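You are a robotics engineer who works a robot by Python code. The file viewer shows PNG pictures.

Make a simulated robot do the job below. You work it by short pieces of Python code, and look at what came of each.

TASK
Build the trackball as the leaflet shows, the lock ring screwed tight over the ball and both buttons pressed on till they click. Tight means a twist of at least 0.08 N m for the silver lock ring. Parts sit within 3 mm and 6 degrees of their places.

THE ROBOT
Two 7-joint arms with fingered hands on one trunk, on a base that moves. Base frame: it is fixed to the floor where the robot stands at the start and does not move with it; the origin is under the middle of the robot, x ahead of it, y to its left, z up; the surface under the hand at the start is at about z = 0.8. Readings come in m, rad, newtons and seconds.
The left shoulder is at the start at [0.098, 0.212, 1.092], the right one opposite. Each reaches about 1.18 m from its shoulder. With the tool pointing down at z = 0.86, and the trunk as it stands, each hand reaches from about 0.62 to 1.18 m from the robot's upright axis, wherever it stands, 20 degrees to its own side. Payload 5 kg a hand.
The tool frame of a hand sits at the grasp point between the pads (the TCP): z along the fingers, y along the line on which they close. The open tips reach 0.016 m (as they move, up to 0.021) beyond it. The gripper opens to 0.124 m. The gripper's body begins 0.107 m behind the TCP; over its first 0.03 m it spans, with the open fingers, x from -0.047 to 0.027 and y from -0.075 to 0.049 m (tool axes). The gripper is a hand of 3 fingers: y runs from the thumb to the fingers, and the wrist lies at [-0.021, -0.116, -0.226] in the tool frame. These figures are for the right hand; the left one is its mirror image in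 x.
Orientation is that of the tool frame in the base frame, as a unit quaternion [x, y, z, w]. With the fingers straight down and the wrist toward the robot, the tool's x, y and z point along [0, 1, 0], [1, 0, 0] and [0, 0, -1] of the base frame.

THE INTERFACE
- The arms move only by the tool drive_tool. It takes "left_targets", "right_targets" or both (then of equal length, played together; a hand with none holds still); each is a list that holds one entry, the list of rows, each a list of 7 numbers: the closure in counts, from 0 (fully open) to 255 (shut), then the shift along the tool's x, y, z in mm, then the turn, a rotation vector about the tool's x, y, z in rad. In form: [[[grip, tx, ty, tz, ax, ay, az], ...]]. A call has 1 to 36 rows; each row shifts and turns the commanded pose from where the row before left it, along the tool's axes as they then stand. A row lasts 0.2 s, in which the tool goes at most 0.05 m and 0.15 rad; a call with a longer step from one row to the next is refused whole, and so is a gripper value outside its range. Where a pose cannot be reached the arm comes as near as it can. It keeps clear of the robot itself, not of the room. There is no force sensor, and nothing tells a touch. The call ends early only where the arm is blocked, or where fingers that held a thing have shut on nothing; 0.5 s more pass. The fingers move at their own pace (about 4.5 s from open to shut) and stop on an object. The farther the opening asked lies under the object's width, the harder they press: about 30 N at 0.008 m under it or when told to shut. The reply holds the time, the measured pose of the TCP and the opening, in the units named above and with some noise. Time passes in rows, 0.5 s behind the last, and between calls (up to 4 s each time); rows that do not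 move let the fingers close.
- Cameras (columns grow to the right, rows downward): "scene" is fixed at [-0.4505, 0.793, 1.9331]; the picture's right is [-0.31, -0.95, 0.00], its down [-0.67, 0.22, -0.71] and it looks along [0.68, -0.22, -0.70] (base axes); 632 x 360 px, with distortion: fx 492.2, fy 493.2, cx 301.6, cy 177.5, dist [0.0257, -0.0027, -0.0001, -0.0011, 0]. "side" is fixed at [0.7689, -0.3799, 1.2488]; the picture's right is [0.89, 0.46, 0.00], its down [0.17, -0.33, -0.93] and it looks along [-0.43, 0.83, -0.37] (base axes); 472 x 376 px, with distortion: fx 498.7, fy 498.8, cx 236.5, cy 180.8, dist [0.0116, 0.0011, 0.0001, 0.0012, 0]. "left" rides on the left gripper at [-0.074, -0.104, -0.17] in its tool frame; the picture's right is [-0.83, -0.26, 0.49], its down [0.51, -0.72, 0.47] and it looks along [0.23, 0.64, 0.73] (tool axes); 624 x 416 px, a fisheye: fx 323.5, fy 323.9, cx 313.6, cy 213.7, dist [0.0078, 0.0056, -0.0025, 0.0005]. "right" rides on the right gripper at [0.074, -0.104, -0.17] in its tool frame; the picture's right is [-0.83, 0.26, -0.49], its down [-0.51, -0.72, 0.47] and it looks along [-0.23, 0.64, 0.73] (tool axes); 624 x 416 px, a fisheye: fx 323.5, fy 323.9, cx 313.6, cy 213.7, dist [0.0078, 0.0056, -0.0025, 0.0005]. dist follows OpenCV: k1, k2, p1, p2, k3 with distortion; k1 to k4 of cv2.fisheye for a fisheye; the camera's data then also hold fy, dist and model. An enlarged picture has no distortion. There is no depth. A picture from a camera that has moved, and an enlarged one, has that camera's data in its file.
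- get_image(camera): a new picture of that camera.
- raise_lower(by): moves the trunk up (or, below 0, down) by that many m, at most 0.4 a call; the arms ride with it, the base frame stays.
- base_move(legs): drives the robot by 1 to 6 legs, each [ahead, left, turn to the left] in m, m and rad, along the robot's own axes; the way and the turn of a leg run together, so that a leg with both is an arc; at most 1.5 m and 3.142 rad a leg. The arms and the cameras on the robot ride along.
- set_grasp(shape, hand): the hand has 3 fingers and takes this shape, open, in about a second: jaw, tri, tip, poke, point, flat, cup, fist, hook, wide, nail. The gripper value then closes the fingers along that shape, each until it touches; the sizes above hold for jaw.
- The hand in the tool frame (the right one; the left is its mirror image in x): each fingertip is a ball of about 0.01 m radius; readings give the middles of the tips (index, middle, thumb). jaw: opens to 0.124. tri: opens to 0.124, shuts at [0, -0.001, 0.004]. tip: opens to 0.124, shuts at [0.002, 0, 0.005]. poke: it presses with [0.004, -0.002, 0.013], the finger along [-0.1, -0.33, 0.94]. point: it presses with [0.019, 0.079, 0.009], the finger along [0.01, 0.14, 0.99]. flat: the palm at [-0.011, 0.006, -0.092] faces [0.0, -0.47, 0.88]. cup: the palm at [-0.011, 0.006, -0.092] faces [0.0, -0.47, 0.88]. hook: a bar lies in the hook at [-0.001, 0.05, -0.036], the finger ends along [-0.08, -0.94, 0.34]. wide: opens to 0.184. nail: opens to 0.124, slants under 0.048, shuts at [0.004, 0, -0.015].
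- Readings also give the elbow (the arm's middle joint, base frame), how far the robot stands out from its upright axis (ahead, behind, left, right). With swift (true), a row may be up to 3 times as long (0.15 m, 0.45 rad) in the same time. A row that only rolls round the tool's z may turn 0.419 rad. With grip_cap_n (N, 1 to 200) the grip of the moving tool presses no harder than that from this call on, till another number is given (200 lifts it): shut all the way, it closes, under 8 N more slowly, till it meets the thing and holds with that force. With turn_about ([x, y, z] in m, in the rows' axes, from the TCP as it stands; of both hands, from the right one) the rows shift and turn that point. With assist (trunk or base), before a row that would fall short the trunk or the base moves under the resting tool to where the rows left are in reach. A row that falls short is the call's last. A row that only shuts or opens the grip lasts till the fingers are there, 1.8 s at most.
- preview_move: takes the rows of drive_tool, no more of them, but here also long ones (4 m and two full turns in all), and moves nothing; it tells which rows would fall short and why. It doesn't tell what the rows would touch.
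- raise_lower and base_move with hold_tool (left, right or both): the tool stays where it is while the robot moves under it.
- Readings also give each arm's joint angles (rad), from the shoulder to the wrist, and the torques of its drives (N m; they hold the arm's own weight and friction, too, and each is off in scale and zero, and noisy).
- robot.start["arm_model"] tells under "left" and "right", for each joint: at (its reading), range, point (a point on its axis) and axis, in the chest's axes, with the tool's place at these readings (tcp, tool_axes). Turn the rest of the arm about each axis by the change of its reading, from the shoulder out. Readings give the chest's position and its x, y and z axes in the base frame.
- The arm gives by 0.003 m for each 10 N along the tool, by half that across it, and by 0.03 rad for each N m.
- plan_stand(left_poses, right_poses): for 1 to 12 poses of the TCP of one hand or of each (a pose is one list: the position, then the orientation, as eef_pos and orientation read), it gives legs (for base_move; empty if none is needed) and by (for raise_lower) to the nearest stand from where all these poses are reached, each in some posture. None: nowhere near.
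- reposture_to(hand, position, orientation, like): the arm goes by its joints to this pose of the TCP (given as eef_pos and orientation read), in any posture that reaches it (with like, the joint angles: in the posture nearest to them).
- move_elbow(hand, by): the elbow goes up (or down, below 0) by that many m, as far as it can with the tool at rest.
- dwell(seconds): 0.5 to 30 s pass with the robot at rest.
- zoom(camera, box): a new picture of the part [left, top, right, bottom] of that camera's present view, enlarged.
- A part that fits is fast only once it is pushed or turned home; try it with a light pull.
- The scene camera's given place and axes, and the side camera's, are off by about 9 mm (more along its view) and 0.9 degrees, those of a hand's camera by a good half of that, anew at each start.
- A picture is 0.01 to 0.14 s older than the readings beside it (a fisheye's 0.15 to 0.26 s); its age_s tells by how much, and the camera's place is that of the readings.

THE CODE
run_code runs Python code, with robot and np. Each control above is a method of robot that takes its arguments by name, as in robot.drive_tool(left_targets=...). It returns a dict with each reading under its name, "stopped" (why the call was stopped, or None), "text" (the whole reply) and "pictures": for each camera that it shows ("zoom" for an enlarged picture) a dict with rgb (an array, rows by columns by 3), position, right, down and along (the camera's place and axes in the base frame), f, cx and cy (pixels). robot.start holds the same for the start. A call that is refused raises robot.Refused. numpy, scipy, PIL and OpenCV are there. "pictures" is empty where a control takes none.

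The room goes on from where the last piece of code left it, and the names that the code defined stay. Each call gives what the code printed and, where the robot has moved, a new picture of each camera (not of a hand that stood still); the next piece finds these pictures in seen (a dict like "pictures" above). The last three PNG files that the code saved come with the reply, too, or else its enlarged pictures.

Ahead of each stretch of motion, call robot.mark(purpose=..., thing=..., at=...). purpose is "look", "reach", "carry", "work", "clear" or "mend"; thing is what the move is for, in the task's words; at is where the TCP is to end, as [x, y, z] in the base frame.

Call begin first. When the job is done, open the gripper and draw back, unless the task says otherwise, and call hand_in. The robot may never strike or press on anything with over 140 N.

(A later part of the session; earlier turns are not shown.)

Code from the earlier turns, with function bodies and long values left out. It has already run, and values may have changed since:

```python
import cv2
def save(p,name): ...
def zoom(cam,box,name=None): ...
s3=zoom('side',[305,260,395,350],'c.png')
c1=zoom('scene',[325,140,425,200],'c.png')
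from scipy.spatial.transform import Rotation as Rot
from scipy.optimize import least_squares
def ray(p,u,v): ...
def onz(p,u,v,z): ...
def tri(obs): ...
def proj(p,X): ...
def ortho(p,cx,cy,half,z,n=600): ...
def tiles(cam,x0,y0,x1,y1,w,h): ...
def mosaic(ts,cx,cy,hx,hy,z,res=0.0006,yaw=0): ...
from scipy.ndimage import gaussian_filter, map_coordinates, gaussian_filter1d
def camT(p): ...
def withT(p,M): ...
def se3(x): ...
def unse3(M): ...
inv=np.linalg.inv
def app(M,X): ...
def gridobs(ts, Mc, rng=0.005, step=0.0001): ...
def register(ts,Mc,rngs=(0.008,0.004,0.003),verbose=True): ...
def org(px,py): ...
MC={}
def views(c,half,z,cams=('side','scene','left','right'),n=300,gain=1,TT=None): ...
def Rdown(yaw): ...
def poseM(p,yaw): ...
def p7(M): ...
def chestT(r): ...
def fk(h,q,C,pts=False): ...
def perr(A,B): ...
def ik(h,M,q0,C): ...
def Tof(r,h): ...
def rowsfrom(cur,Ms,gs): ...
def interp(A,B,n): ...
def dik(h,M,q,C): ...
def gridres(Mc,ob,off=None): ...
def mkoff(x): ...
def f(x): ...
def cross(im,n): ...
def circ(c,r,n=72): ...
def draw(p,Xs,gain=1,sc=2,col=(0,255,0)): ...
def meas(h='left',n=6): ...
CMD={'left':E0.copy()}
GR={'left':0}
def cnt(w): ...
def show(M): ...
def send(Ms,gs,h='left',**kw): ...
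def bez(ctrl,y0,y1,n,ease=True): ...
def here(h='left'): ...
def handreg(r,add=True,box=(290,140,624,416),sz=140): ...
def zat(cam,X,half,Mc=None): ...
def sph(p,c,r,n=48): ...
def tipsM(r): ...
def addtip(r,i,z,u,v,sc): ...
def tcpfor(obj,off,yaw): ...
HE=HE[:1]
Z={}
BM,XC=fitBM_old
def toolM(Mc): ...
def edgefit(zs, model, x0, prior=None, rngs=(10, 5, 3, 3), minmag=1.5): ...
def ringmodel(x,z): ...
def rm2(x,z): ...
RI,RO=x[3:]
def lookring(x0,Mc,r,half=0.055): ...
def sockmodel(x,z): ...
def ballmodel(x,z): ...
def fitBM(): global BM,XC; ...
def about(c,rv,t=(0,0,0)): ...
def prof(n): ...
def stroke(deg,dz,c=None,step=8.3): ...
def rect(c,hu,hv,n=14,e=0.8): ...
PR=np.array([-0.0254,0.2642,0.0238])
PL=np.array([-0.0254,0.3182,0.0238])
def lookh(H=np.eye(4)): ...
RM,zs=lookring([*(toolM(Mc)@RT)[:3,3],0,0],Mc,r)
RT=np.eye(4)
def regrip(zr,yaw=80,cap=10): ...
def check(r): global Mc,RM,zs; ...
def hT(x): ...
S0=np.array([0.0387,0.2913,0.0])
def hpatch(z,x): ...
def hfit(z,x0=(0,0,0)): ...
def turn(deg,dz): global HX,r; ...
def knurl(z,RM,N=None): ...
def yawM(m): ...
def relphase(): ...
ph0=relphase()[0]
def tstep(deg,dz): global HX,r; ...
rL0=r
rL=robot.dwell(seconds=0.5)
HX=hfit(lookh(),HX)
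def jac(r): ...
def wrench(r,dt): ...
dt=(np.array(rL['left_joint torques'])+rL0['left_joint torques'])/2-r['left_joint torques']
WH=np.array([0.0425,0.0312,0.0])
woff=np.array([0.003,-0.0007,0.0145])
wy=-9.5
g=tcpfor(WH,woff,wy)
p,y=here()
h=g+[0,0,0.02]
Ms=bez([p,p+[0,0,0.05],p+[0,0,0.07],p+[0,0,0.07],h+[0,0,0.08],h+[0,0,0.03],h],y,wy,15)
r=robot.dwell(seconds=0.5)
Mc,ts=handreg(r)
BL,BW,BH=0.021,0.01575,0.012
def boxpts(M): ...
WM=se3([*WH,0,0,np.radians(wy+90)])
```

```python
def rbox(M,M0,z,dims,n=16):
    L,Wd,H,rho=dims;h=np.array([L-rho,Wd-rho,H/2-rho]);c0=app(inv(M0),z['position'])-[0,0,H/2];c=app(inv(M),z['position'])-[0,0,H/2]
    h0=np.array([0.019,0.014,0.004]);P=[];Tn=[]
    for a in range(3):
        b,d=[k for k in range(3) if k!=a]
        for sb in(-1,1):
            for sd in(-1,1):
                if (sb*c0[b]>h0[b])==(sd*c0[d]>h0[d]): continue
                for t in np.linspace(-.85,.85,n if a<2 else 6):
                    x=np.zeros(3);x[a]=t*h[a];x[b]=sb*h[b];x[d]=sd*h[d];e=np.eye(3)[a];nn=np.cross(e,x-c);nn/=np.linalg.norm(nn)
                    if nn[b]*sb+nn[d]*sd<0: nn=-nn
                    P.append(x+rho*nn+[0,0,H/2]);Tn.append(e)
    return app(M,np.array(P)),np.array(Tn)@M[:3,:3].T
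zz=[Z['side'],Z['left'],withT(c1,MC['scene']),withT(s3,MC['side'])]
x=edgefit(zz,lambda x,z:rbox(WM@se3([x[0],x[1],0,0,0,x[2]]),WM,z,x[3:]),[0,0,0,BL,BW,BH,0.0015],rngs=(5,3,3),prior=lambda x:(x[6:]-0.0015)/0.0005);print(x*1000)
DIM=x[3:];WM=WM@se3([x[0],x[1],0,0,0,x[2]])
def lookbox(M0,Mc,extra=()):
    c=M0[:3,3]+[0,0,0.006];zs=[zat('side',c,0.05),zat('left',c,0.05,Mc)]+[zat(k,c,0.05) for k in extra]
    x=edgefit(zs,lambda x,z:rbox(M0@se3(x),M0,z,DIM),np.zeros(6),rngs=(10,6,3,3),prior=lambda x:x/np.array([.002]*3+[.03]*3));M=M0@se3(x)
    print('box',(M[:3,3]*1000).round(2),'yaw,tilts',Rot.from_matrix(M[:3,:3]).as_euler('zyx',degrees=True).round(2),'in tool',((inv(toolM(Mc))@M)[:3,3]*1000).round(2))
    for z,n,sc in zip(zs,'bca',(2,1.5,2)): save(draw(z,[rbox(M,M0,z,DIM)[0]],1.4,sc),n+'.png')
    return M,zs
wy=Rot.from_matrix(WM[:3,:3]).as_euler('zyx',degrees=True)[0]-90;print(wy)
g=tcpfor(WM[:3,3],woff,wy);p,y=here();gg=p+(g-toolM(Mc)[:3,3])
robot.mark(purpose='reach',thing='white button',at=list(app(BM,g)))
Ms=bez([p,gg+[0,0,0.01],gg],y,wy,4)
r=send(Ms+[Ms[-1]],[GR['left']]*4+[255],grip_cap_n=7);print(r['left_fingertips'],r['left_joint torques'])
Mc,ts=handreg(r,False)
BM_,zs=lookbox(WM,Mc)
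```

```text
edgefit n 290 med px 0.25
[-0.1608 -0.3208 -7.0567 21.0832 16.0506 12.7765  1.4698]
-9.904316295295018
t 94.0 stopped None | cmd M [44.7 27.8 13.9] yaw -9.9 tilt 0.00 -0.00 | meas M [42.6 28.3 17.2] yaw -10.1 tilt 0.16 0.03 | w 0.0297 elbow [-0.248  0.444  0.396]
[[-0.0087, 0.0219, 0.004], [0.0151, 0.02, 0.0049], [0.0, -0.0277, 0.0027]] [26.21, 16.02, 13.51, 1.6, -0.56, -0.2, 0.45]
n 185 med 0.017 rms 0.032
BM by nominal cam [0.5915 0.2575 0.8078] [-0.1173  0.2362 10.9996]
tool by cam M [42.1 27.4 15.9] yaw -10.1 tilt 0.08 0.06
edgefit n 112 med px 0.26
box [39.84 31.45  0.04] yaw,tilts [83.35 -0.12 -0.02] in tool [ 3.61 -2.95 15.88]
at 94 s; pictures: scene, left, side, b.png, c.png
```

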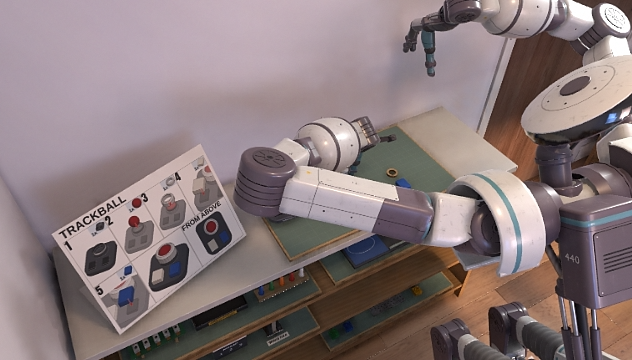

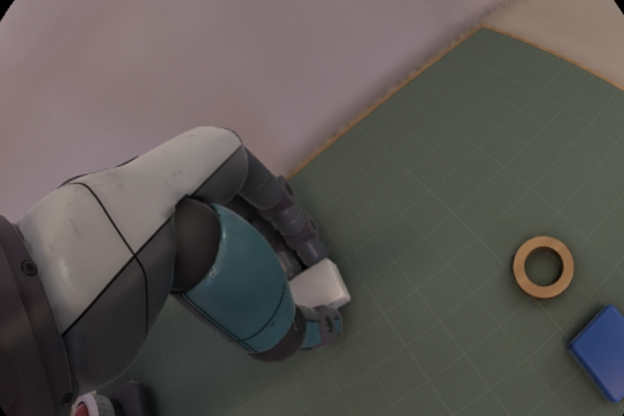

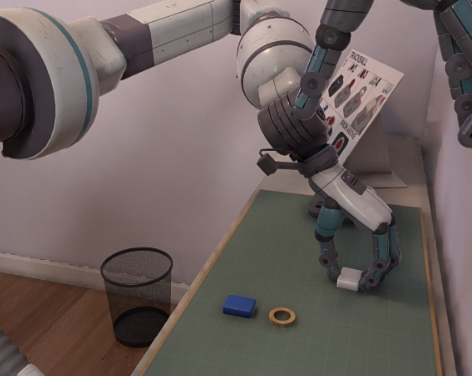

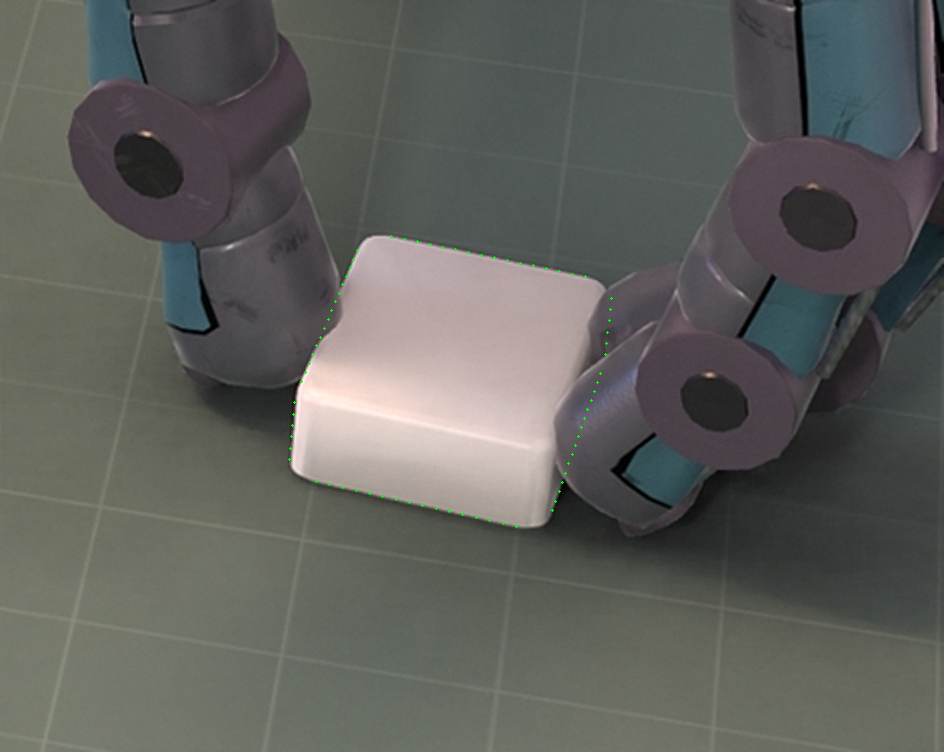

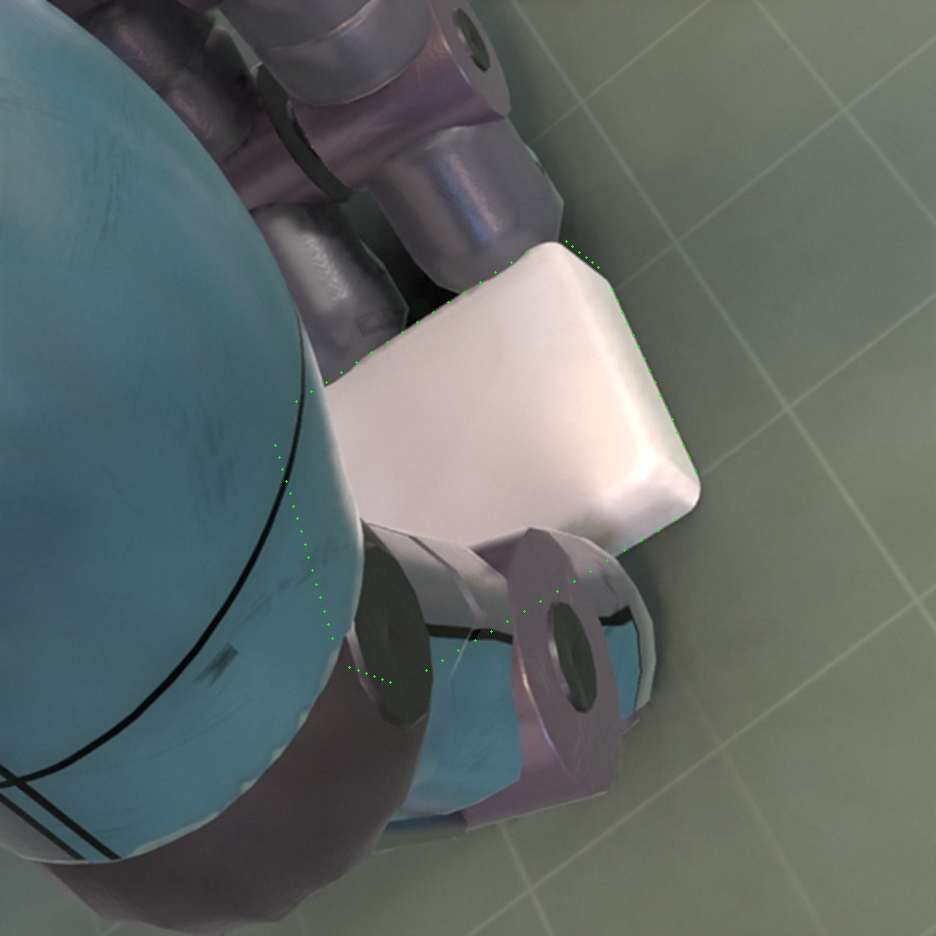

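```python
BT=inv(toolM(Mc))@BM_
H=hT(HX)
def postT(P,z): return H@se3([P[0],P[1],z,0,0,0])
tg=postT(PL,0.032)@inv(BT);g=tg[:3,3];gy=yawM(tg);print(g,gy)
p,y=here()
robot.mark(purpose='carry',thing='white button',at=list(app(BM,g-[0,0,0.012])))
Ms=bez([p,p+[0,0,0.05],p+[-0.03,0,0.10],g+[-0.005,0,0.06],g+[0,0,0.04],g],y,gy,18)
print(np.array([np.r_[(inv(BM)@m)[:3,3],yawM(inv(BM)@m)] for m in Ms])[-9:])
r=send(Ms,255)
r=robot.dwell(seconds=0.5);print(r['clock'],show(Tof(r,'left')),r['left_fingertips'],r['left_joint torques'])
Mc,ts=handreg(r,box=(300,20,624,300))
BM_,zs=lookbox(toolM(Mc)@BT,Mc)
z=zat('left',app(H,[-0.015,0.28,0.024]),0.07,Mc);save(draw(z,[app(H,rect(q,0.0173,0.0123,e=1)[0]) for q in (PR,PL)]+[app(H,circ(S0+[0,0,0.0535],RO))],2,1.5),'a.png')
```

```text
[-0.0289  0.3169  0.0479] -96.29101156793197
[[ -0.0066   0.1886   0.0956 -59.5559]
 [ -0.0121   0.2146   0.0955 -65.8898]
 [ -0.017    0.2397   0.0941 -71.9748]
 [ -0.0213   0.2631   0.0911 -77.6865]
 [ -0.0248   0.2842   0.0864 -82.9005]
 [ -0.0274   0.3018   0.0791 -87.4924]
 [ -0.0288   0.3133   0.0681 -91.3377]
 [ -0.0289   0.3167   0.0562 -94.3121]
 [ -0.0289   0.3169   0.0479 -96.291 ]]
t 98.0 stopped None | cmd M [-28.9 316.9  47.9] yaw -96.3 tilt 0.00 -0.00 | meas M [-30.9 317.9  46.8] yaw -96.4 tilt 0.26 -0.19 | w 0.0279 elbow [-0.424  0.512  0.185]
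98.5 M [-31.1 317.9  46.9] yaw -96.3 tilt 0.26 -0.19 [[-0.0078, 0.0217, 0.0046], [0.0152, 0.0195, 0.0051], [-0.0006, -0.0273, 0.0026]] [16.74, 35.78, 17.03, 6.42, 1.58, -0.3, 0.63]
n 49 med 0.014 rms 0.019
BM by nominal cam [0.5954 0.2592 0.8068] [ 0.0376  0.0919 11.0007]
tool by cam M [-31.  317.   47.5] yaw -96.3 tilt 0.21 -0.18
edgefit n 112 med px 0.9
box [-27.36 320.36  32.05] yaw,tilts [-0.1   0.28  1.13] in tool [ 3.25 -3.83 15.42]
at 99 s; pictures: scene, left, side, b.png, c.png, a.png
```

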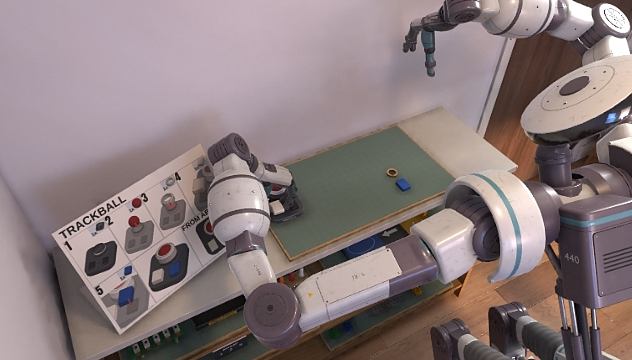

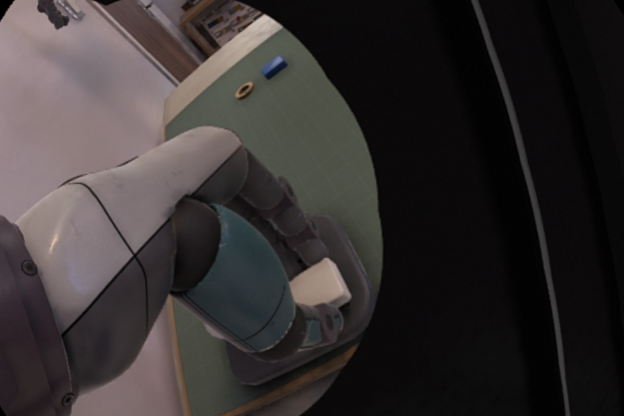

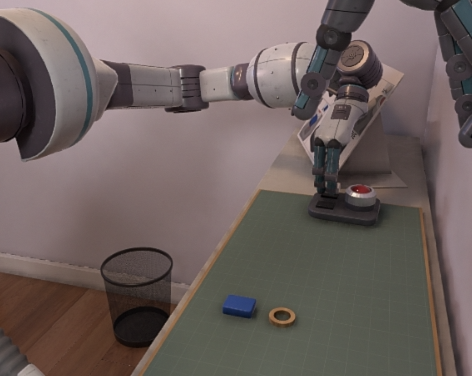

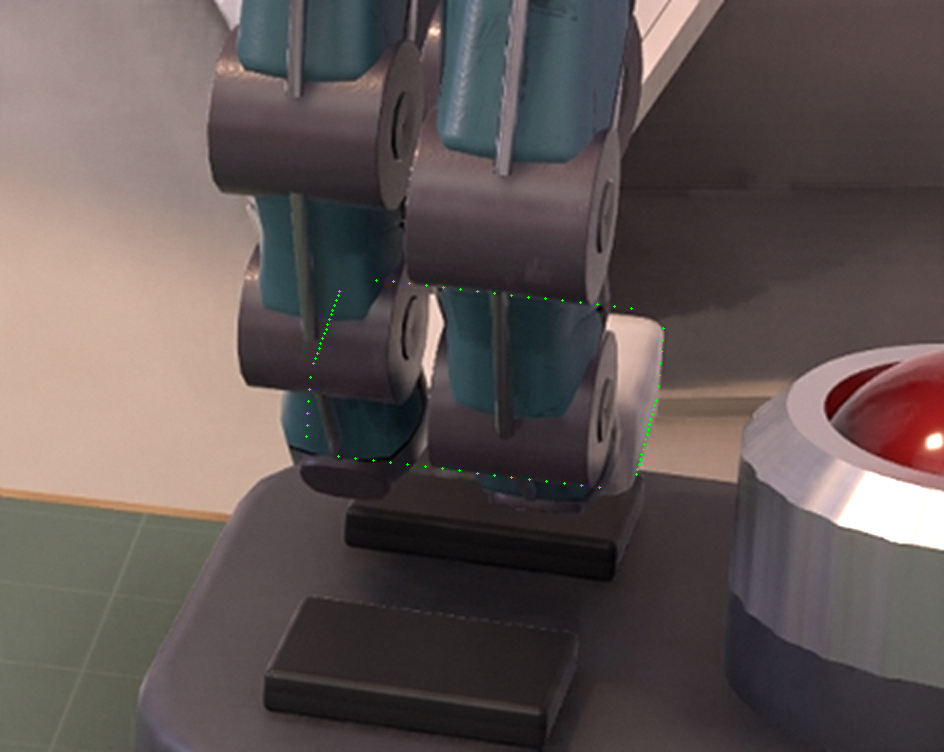

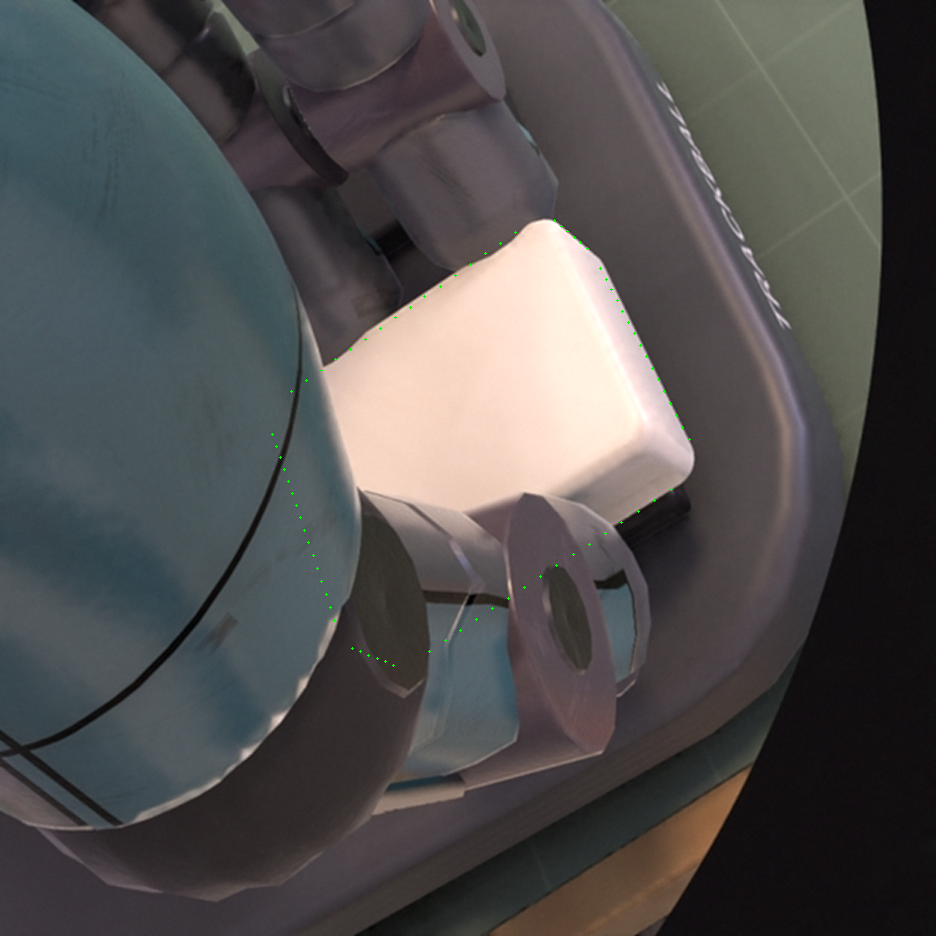

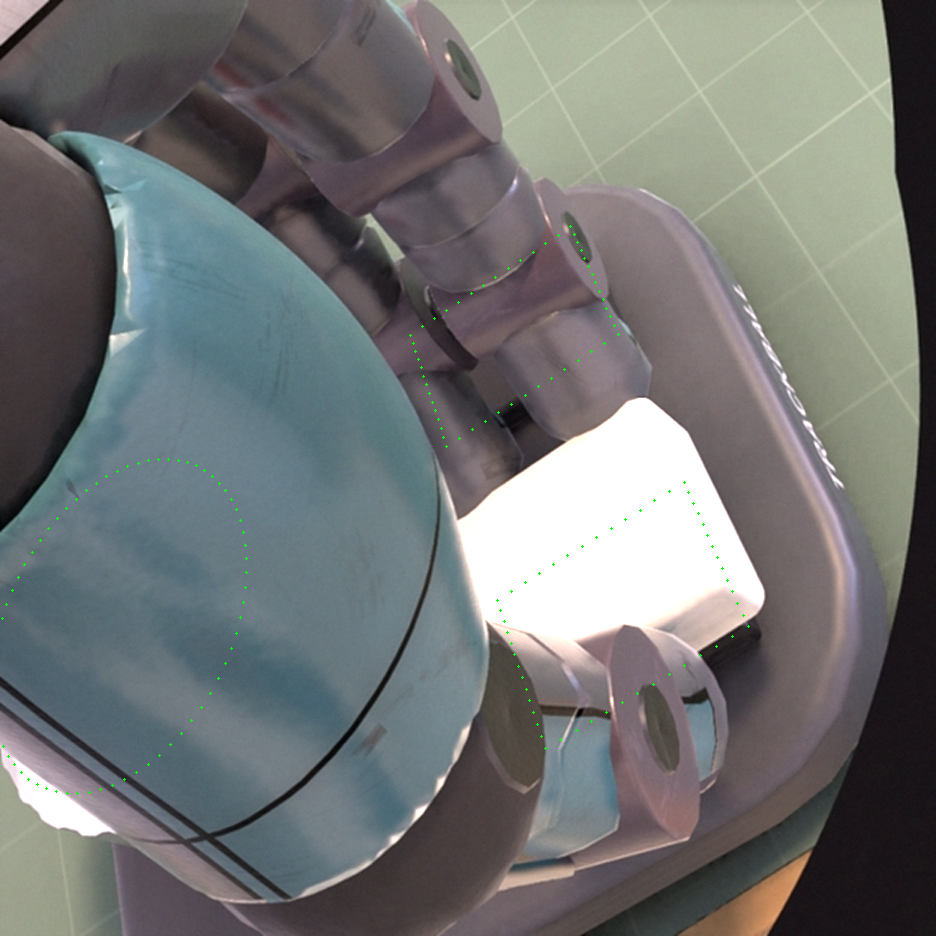

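```python
HE.pop()
def iswhite(px): return (px.min(-1)>85)&(px[...,0]>px[...,2])
def isblue(px): return (px[...,2]>px[...,0]*1.35+5)&(px[...,2]>px[...,1]*1.3)
def fitbox(zs,M0,col,Mp=None,sd=(0.002,0.03)):
    Mp=M0.copy() if Mp is None else Mp;M=M0.copy();keep=[]
    for rg in (12,7,4,3):
        obs=[];Mr=M.copy()
        for z in zs:
            im=gaussian_filter(np.asarray(z['rgb']).astype(np.float32),(0.7,0.7,0))
            P,Tn=rbox(M,Mr,z,DIM,24);u=proj(z,P);t=proj(z,P+Tn*1e-4)-u;t/=np.linalg.norm(t,axis=1)[:,None];nn=np.stack([-t[:,1],t[:,0]],1);nn*=np.sign(((u-u.mean(0))*nn).sum(1))[:,None]
            ss=np.arange(-rg-4,rg+4.01,0.25);uv=(u[:,None]+nn[:,None]*ss[None,:,None]).astype(np.float32)
            pr=cv2.remap(im,uv[...,0],uv[...,1],cv2.INTER_CUBIC,borderMode=cv2.BORDER_REPLICATE)
            gm=np.linalg.norm(np.gradient(pr,axis=1),axis=2)*4;gm[:,:16]=0;gm[:,-16:]=0;k=np.clip(gm.argmax(1),16,len(ss)-17);i=np.arange(len(k))
            ok=(gm.max(1)>3)&col(pr[i,k-12])&~col(pr[i,k+12])&(k>16)&(k<len(ss)-17)
            if TIPS is not None: ok&=np.min(np.linalg.norm(P[:,None]-TIPS[None],axis=2),1)>0.0108
            obs.append((ok,u+nn*ss[k][:,None],nn))
        f=lambda x:np.concatenate([((proj(z,rbox(Mp@se3(x),Mr,z,DIM,24)[0])-q)*nn).sum(1)[ok] for z,(ok,q,nn) in zip(zs,obs)]+[x/np.repeat(sd,3)])
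        s=least_squares(f,unse3(inv(Mp)@M),loss='cauchy',f_scale=max(0.4,rg/8),x_scale=0.001);M=Mp@se3(s.x)
    print('n',[int(o[0].sum()) for o in obs],'med',np.median(abs(s.fun)).round(2),'box',(M[:3,3]*1000).round(2),'yaw,tilts',Rot.from_matrix(M[:3,:3]).as_euler('zyx',degrees=True).round(2))
    for z,o,n in zip(zs,obs,'abc'): save(draw(z,[rbox(M,Mr,z,DIM,24)[0][o[0]]],1.3,2 if z['rgb'].shape[0]<500 else 1.5),n+'.png')
    return M
TIPS=app(toolM(Mc),r['left_fingertips'])
zs=zs[:2]+[zat('scene',BM_[:3,3],0.06)]
BM_=fitbox(zs,toolM(Mc)@BT,iswhite);print('target',postT(PL,0.032)[:3,3]*1000,np.degrees(HX[2]));print(r['text'])
```

```text
n [15, 34, 70] med 1.25 box [-27.1  319.44  31.6 ] yaw,tilts [-2.9   0.27 -0.38]
target [-24.971  319.4878  32.    ] -2.856046167858715
clock: 98.5
left_eef_pos: [0.5036, 0.563, 0.8587]
left_orientation: [0.999, 0.037, -0.002, 0.002]
left_width: 0.0279
left_shape: jaw
left_fingertips: [[-0.0078, 0.0217, 0.0046], [0.0152, 0.0195, 0.0051], [-0.0006, -0.0273, 0.0026]]
left_joint angles: [0.183, 1.328, 0.634, 1.799, 2.037, -1.655, -1.309]
left_joint torques: [16.74, 35.78, 17.03, 6.42, 1.58, -0.3, 0.63]
left_elbow: [0.0824, 0.6818, 0.9965]
right_eef_pos: [0.6917, 0.0565, 1.1422]
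right_orientation: [0.707, 0.707, 0.0, 0.001]
right_width: 0.1238
right_shape: jaw
right_fingertips: [[0.009, 0.0712, 0.0041], [-0.0164, 0.0714, 0.005], [0.0006, -0.0719, 0.002]]
right_joint angles: [2.525, 0.447, -1.342, 1.873, -1.82, 1.735, -1.768]
right_joint torques: [52.37, -0.14, 18.01, -7.78, -1.56, -0.6, 0.23]
right_elbow: [0.5164, -0.386, 1.2435]
trunk travel left (down, up): [-0.281, 0.283]
robot x, y, heading: [-0.0015, 0.002, -0.002]
stands out: [0.787, 0.296, 0.802, 0.465]
chest position: [0.0819, -0.0007, 1.1035]
chest axes: [[0.8101, 0.0, -0.5862], [0.0, 1.0, 0.0], [0.5862, 0.0, 0.8101]]
at 99 s; pictures: a.png, b.png, c.png
```

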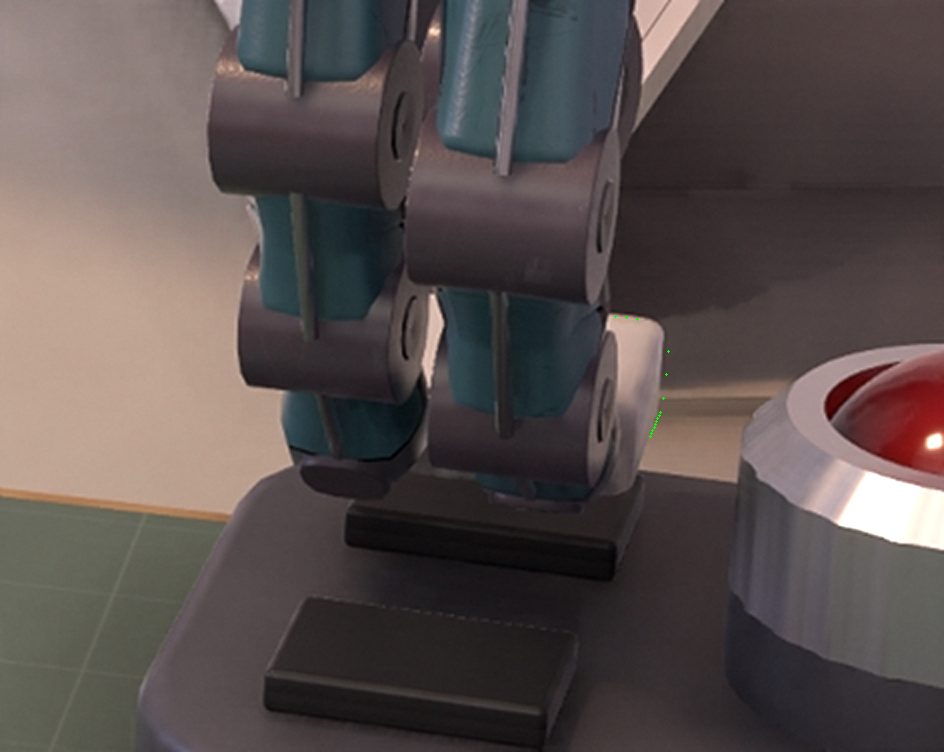

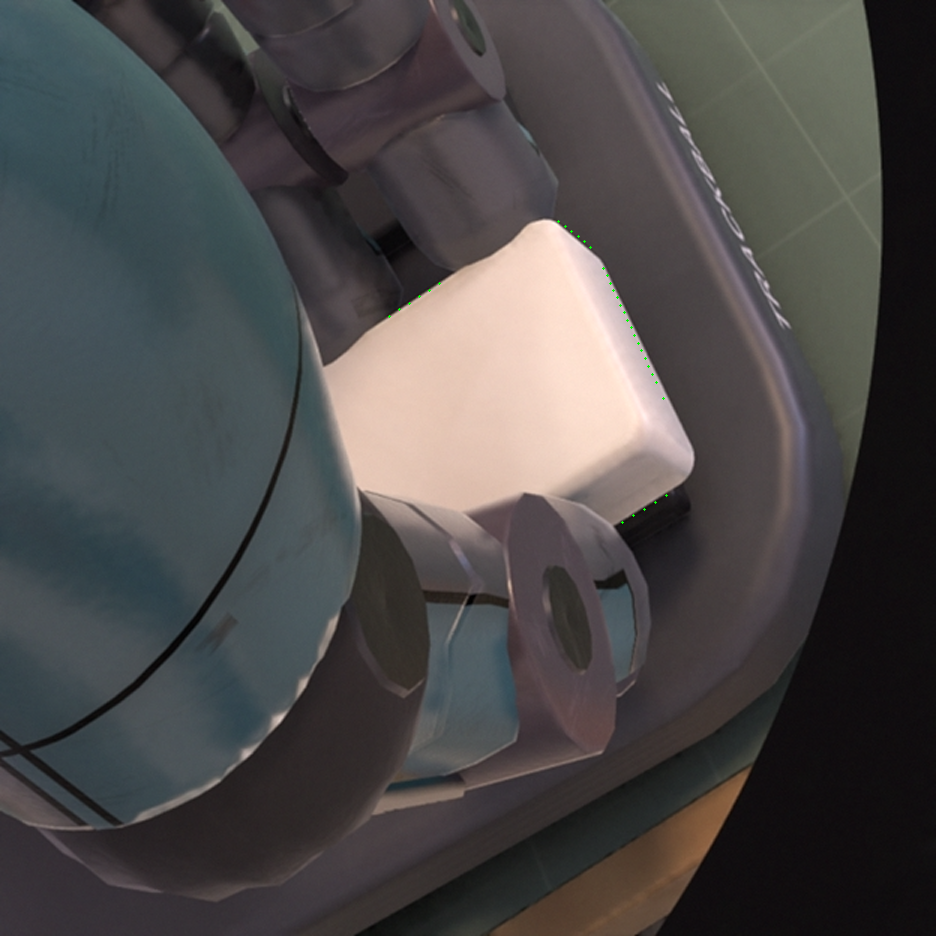

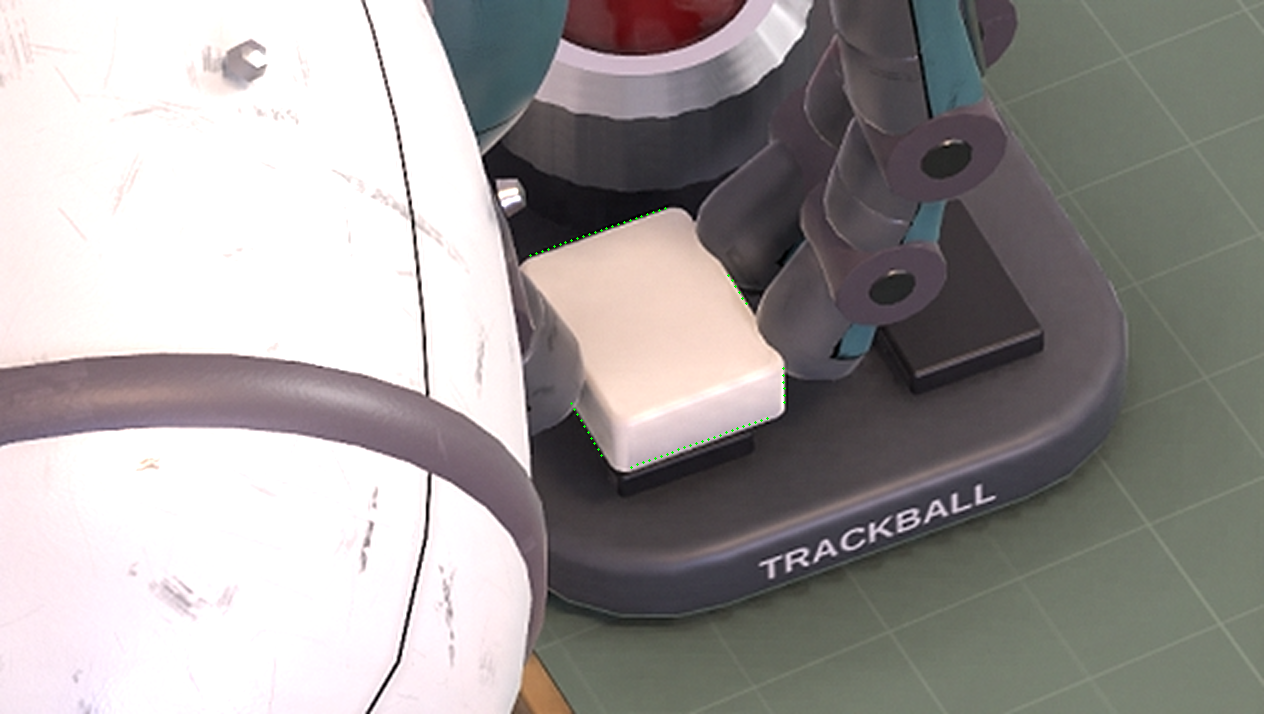

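```python
import scipy.optimize as so
def least_squares(f,x0,**kw):
    x0=np.array(x0,float)
    if 'bounds' in kw: return so.least_squares(f,x0,**kw)
    s=so.least_squares(lambda d:f(x0+d),np.zeros(len(x0)),**kw);s.x=s.x+x0;return s
BM_=fitbox(zs,toolM(Mc)@BT,iswhite)
BM_=fitbox(zs,BM_,iswhite)
z=zs[2];save(draw(z,[app(H,rect(q,0.0173,0.0123,e=1)[0]) for q in (PR,PL,PL-[0,0,0.0058],PR-[0,0,0.0058])]+[app(H,circ(S0+[0,0,0.0535],RO)),rbox(BM_,BM_,z,DIM)[0]],1.6,2),'c.png')
```

```text
n [20, 36, 68] med 0.24 box [-27.37 319.37  31.39] yaw,tilts [-1.77 -0.58  0.12]
n [20, 36, 68] med 0.24 box [-27.36 319.36  31.4 ] yaw,tilts [-1.71 -0.63  0.07]
at 99 s; pictures: a.png, b.png, c.png
```

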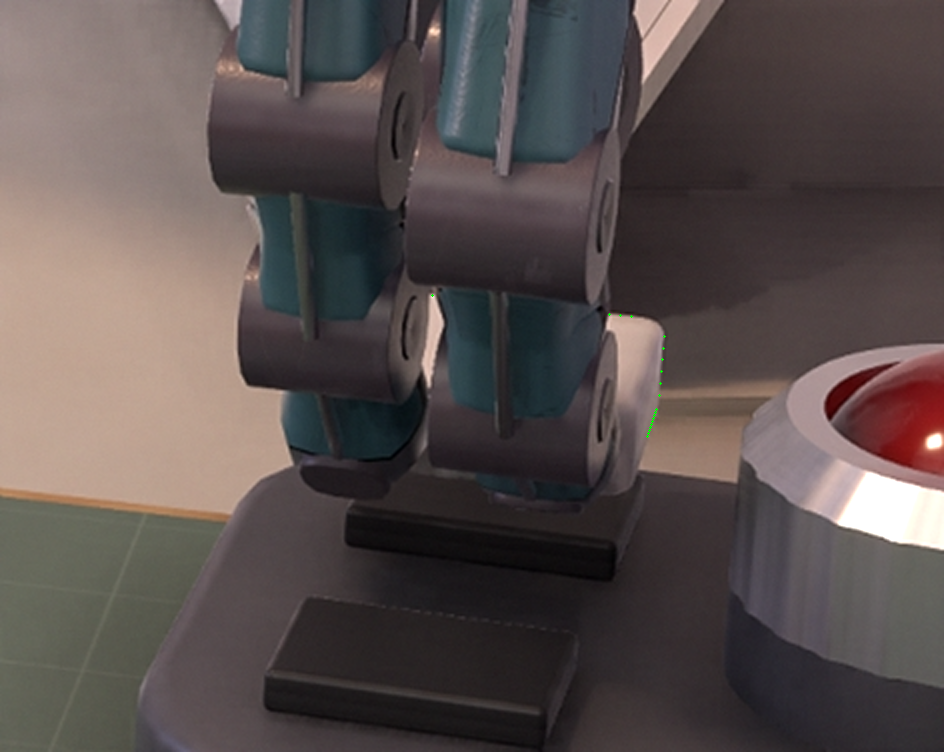

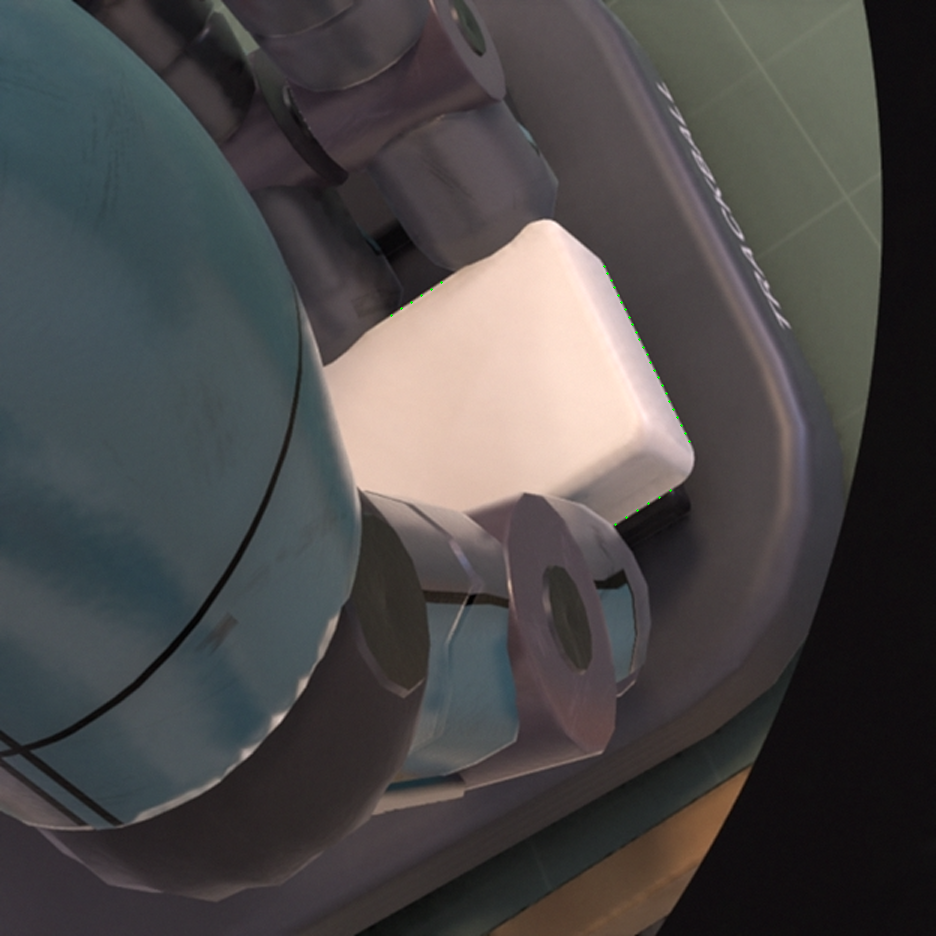

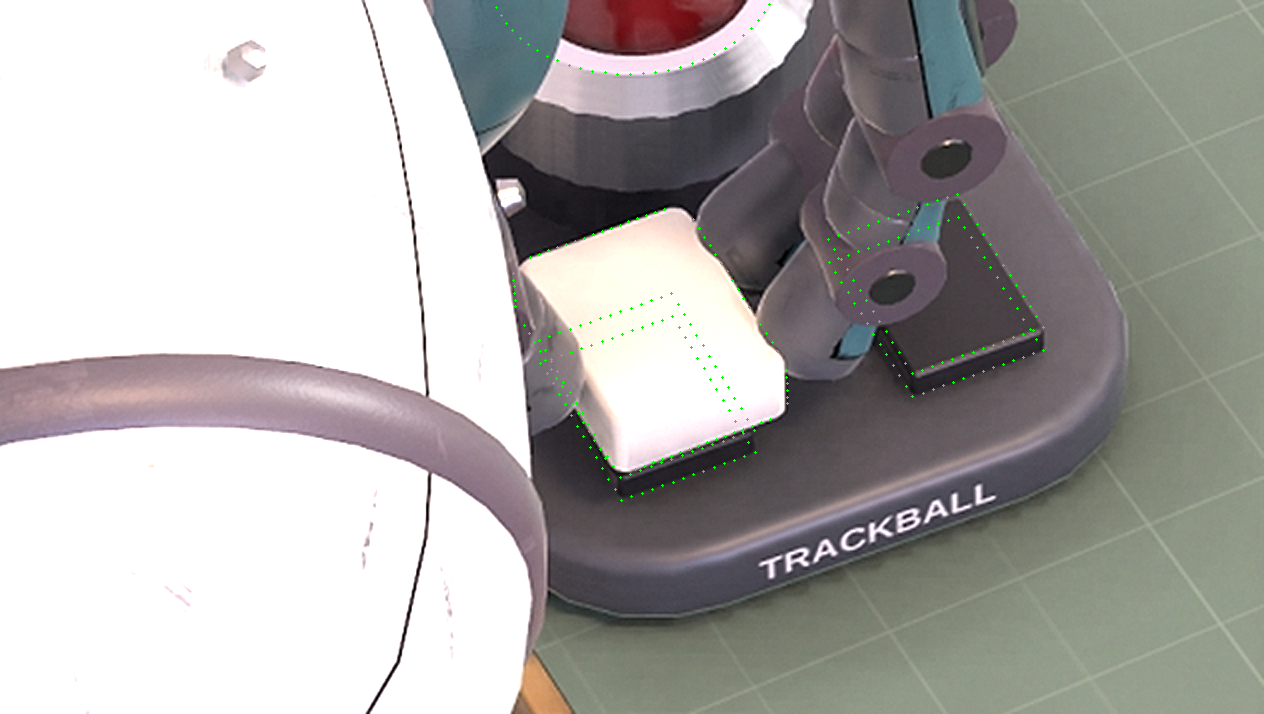

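```python
def adjust(M,tg,fr,tiltgain=0.6):
    rv=Rot.from_matrix(tg[:3,:3]@M[:3,:3].T).as_rotvec()*[tiltgain,tiltgain,1];c=M[:3,3];d=tg[:3,3]-c
    return [about(c,rv*a,[d[0]*a,d[1]*a,d[2]*b])@CMD['left'] for a,b in fr]
def look3(r,col,guess=None):
    global Mc,TIPS,zs,BT
    Mc,ts=handreg(r,False,box=(260,40,420,330),sz=110)
    TIPS=app(toolM(Mc),r['left_fingertips']);M=toolM(Mc)@BT if guess is None else guess;c=M[:3,3]+[0,0,0.004]
    zs=[zat('side',c,0.05),zat('left',c,0.05,Mc),zat('scene',c,0.06)]
    M=fitbox(zs,M,col);BT=inv(toolM(Mc))@M;print('in tool',(BT[:3,3]*1000).round(2),r['left_joint torques']);return M
BT=inv(toolM(Mc))@BM_
PL[:2]+=[0.0001,0.0001];PR[:2]+=[0.0001,0.0001]
Ms=adjust(BM_,postT(PL,0.0252),[(0.5,0.3),(1,0.7),(1,1)])
robot.mark(purpose='carry',thing='white button',at=list(Ms[-1][:3,3]))
r=send(Ms,255);r=robot.dwell(seconds=0.5)
BM_=look3(r,iswhite);print('target',postT(PL,0.0252)[:3,3]*1000)
```

```text
t 99.5 stopped None | cmd M [-26.4 317.2  41.7] yaw -97.4 tilt 0.38 -0.04 | meas M [-27.8 318.6  41.8] yaw -97.6 tilt 0.26 -0.19 | w 0.0279 elbow [-0.419  0.513  0.186]
n 192 med 0.013 rms 0.022
BM by nominal cam [0.5948 0.2583 0.8068] [ 0.0743  0.1583 11.0317]
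tool by cam M [-27.7 317.6  41.8] yaw -97.6 tilt 0.24 -0.13
n [9, 36, 64] med 0.21 box [-24.08 319.8   25.28] yaw,tilts [-2.79 -0.52  0.67]
in tool [ 3.39 -2.67 16.47] [17.24, 35.13, 16.83, 5.59, 1.56, -0.29, 0.68]
target [-24.8661 319.5827  25.2   ]
at 100 s; pictures: scene, left, side, a.png, b.png, c.png
```

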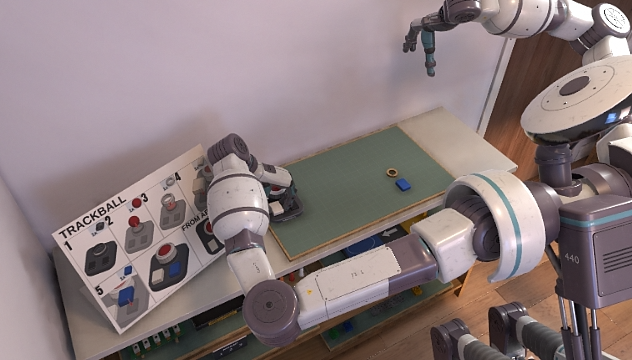

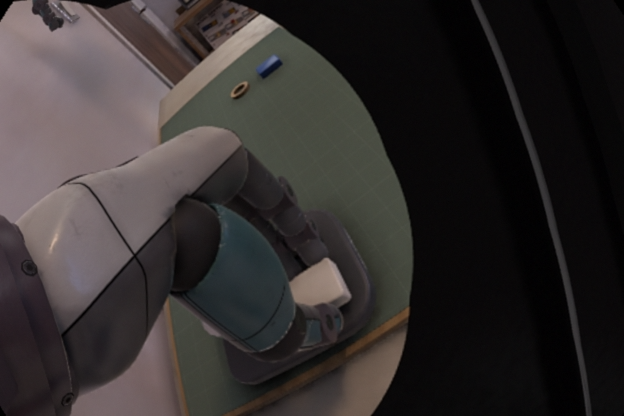

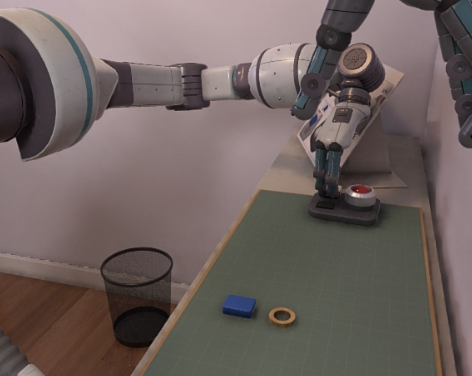

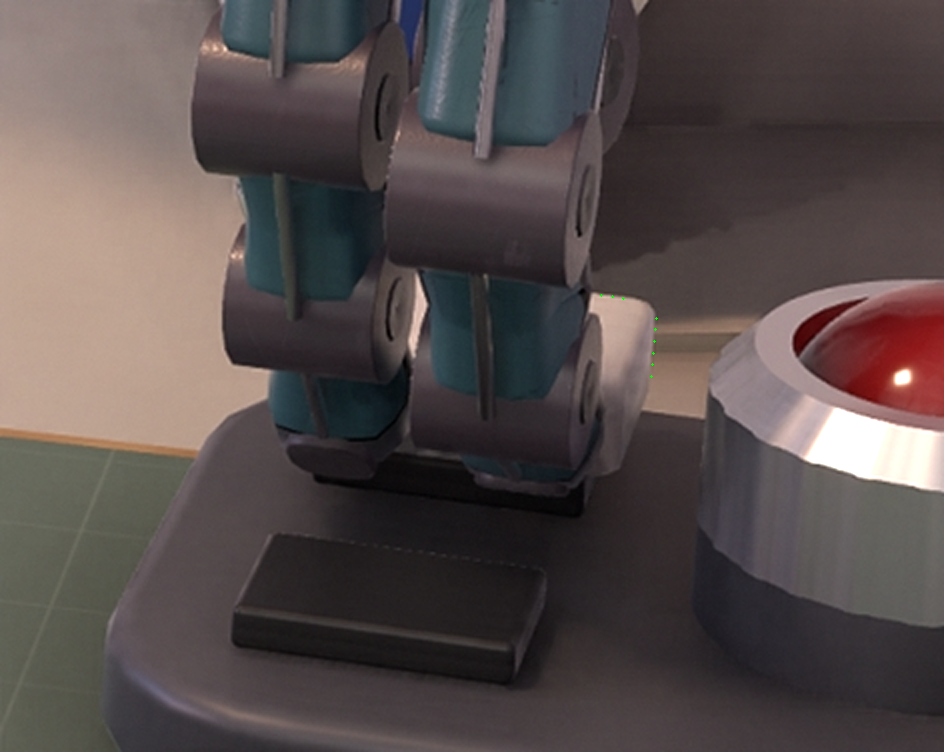

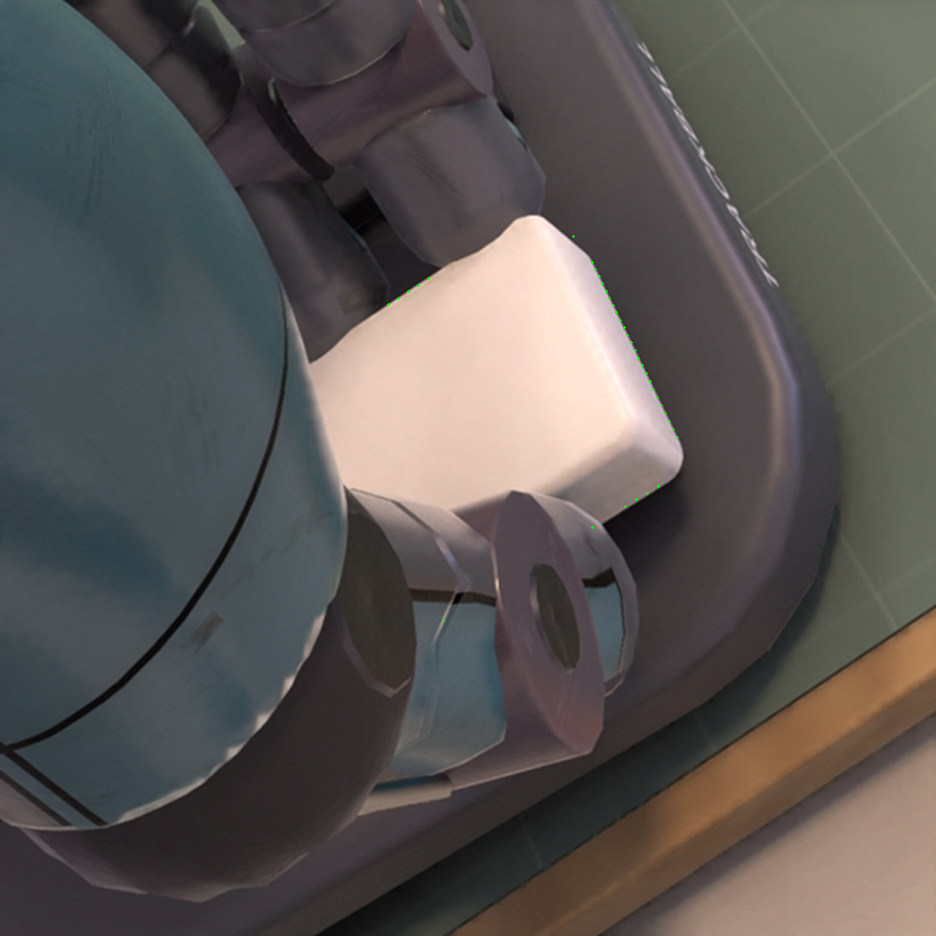

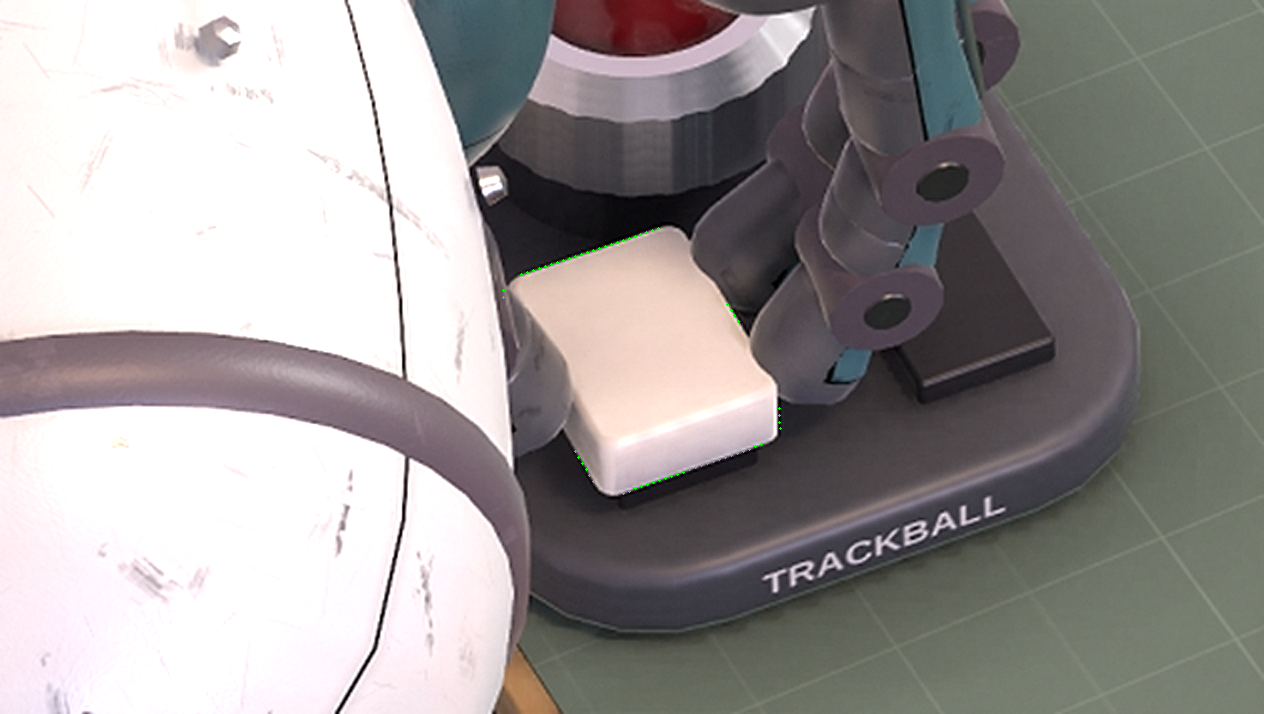

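```python
tg=postT(PL,0.0205);tg[0,3]+=0.0002
Ms=adjust(BM_,tg,[(1,0.15),(1,0.45),(1,0.75),(1,1)],0.3)
robot.mark(purpose='work',thing='white button',at=list(Ms[-1][:3,3]))
r=send(Ms,255)
BM_=look3(r,iswhite)
```

```text
t 101.2 stopped None | cmd M [-26.9 317.   36.9] yaw -97.5 tilt 0.54 -0.24 | meas M [-28.5 317.6  36.5] yaw -97.6 tilt 0.26 -0.19 | w 0.0266 elbow [-0.416  0.512  0.186]
n 216 med 0.01 rms 0.02
BM by nominal cam [0.597  0.2584 0.8053] [ 0.089   0.1705 11.0131]
tool by cam M [-27.9 317.5  38.6] yaw -97.6 tilt 0.23 -0.13
n [1, 30, 65] med 0.2 box [-23.56 319.22  19.21] yaw,tilts [-3.51  0.78  0.1 ]
in tool [ 4.13 -2.32 19.33] [17.25, 35.81, 17.89, 6.18, 1.39, -0.08, 0.48]
at 101 s; pictures: scene, left, side, a.png, b.png, c.png
```

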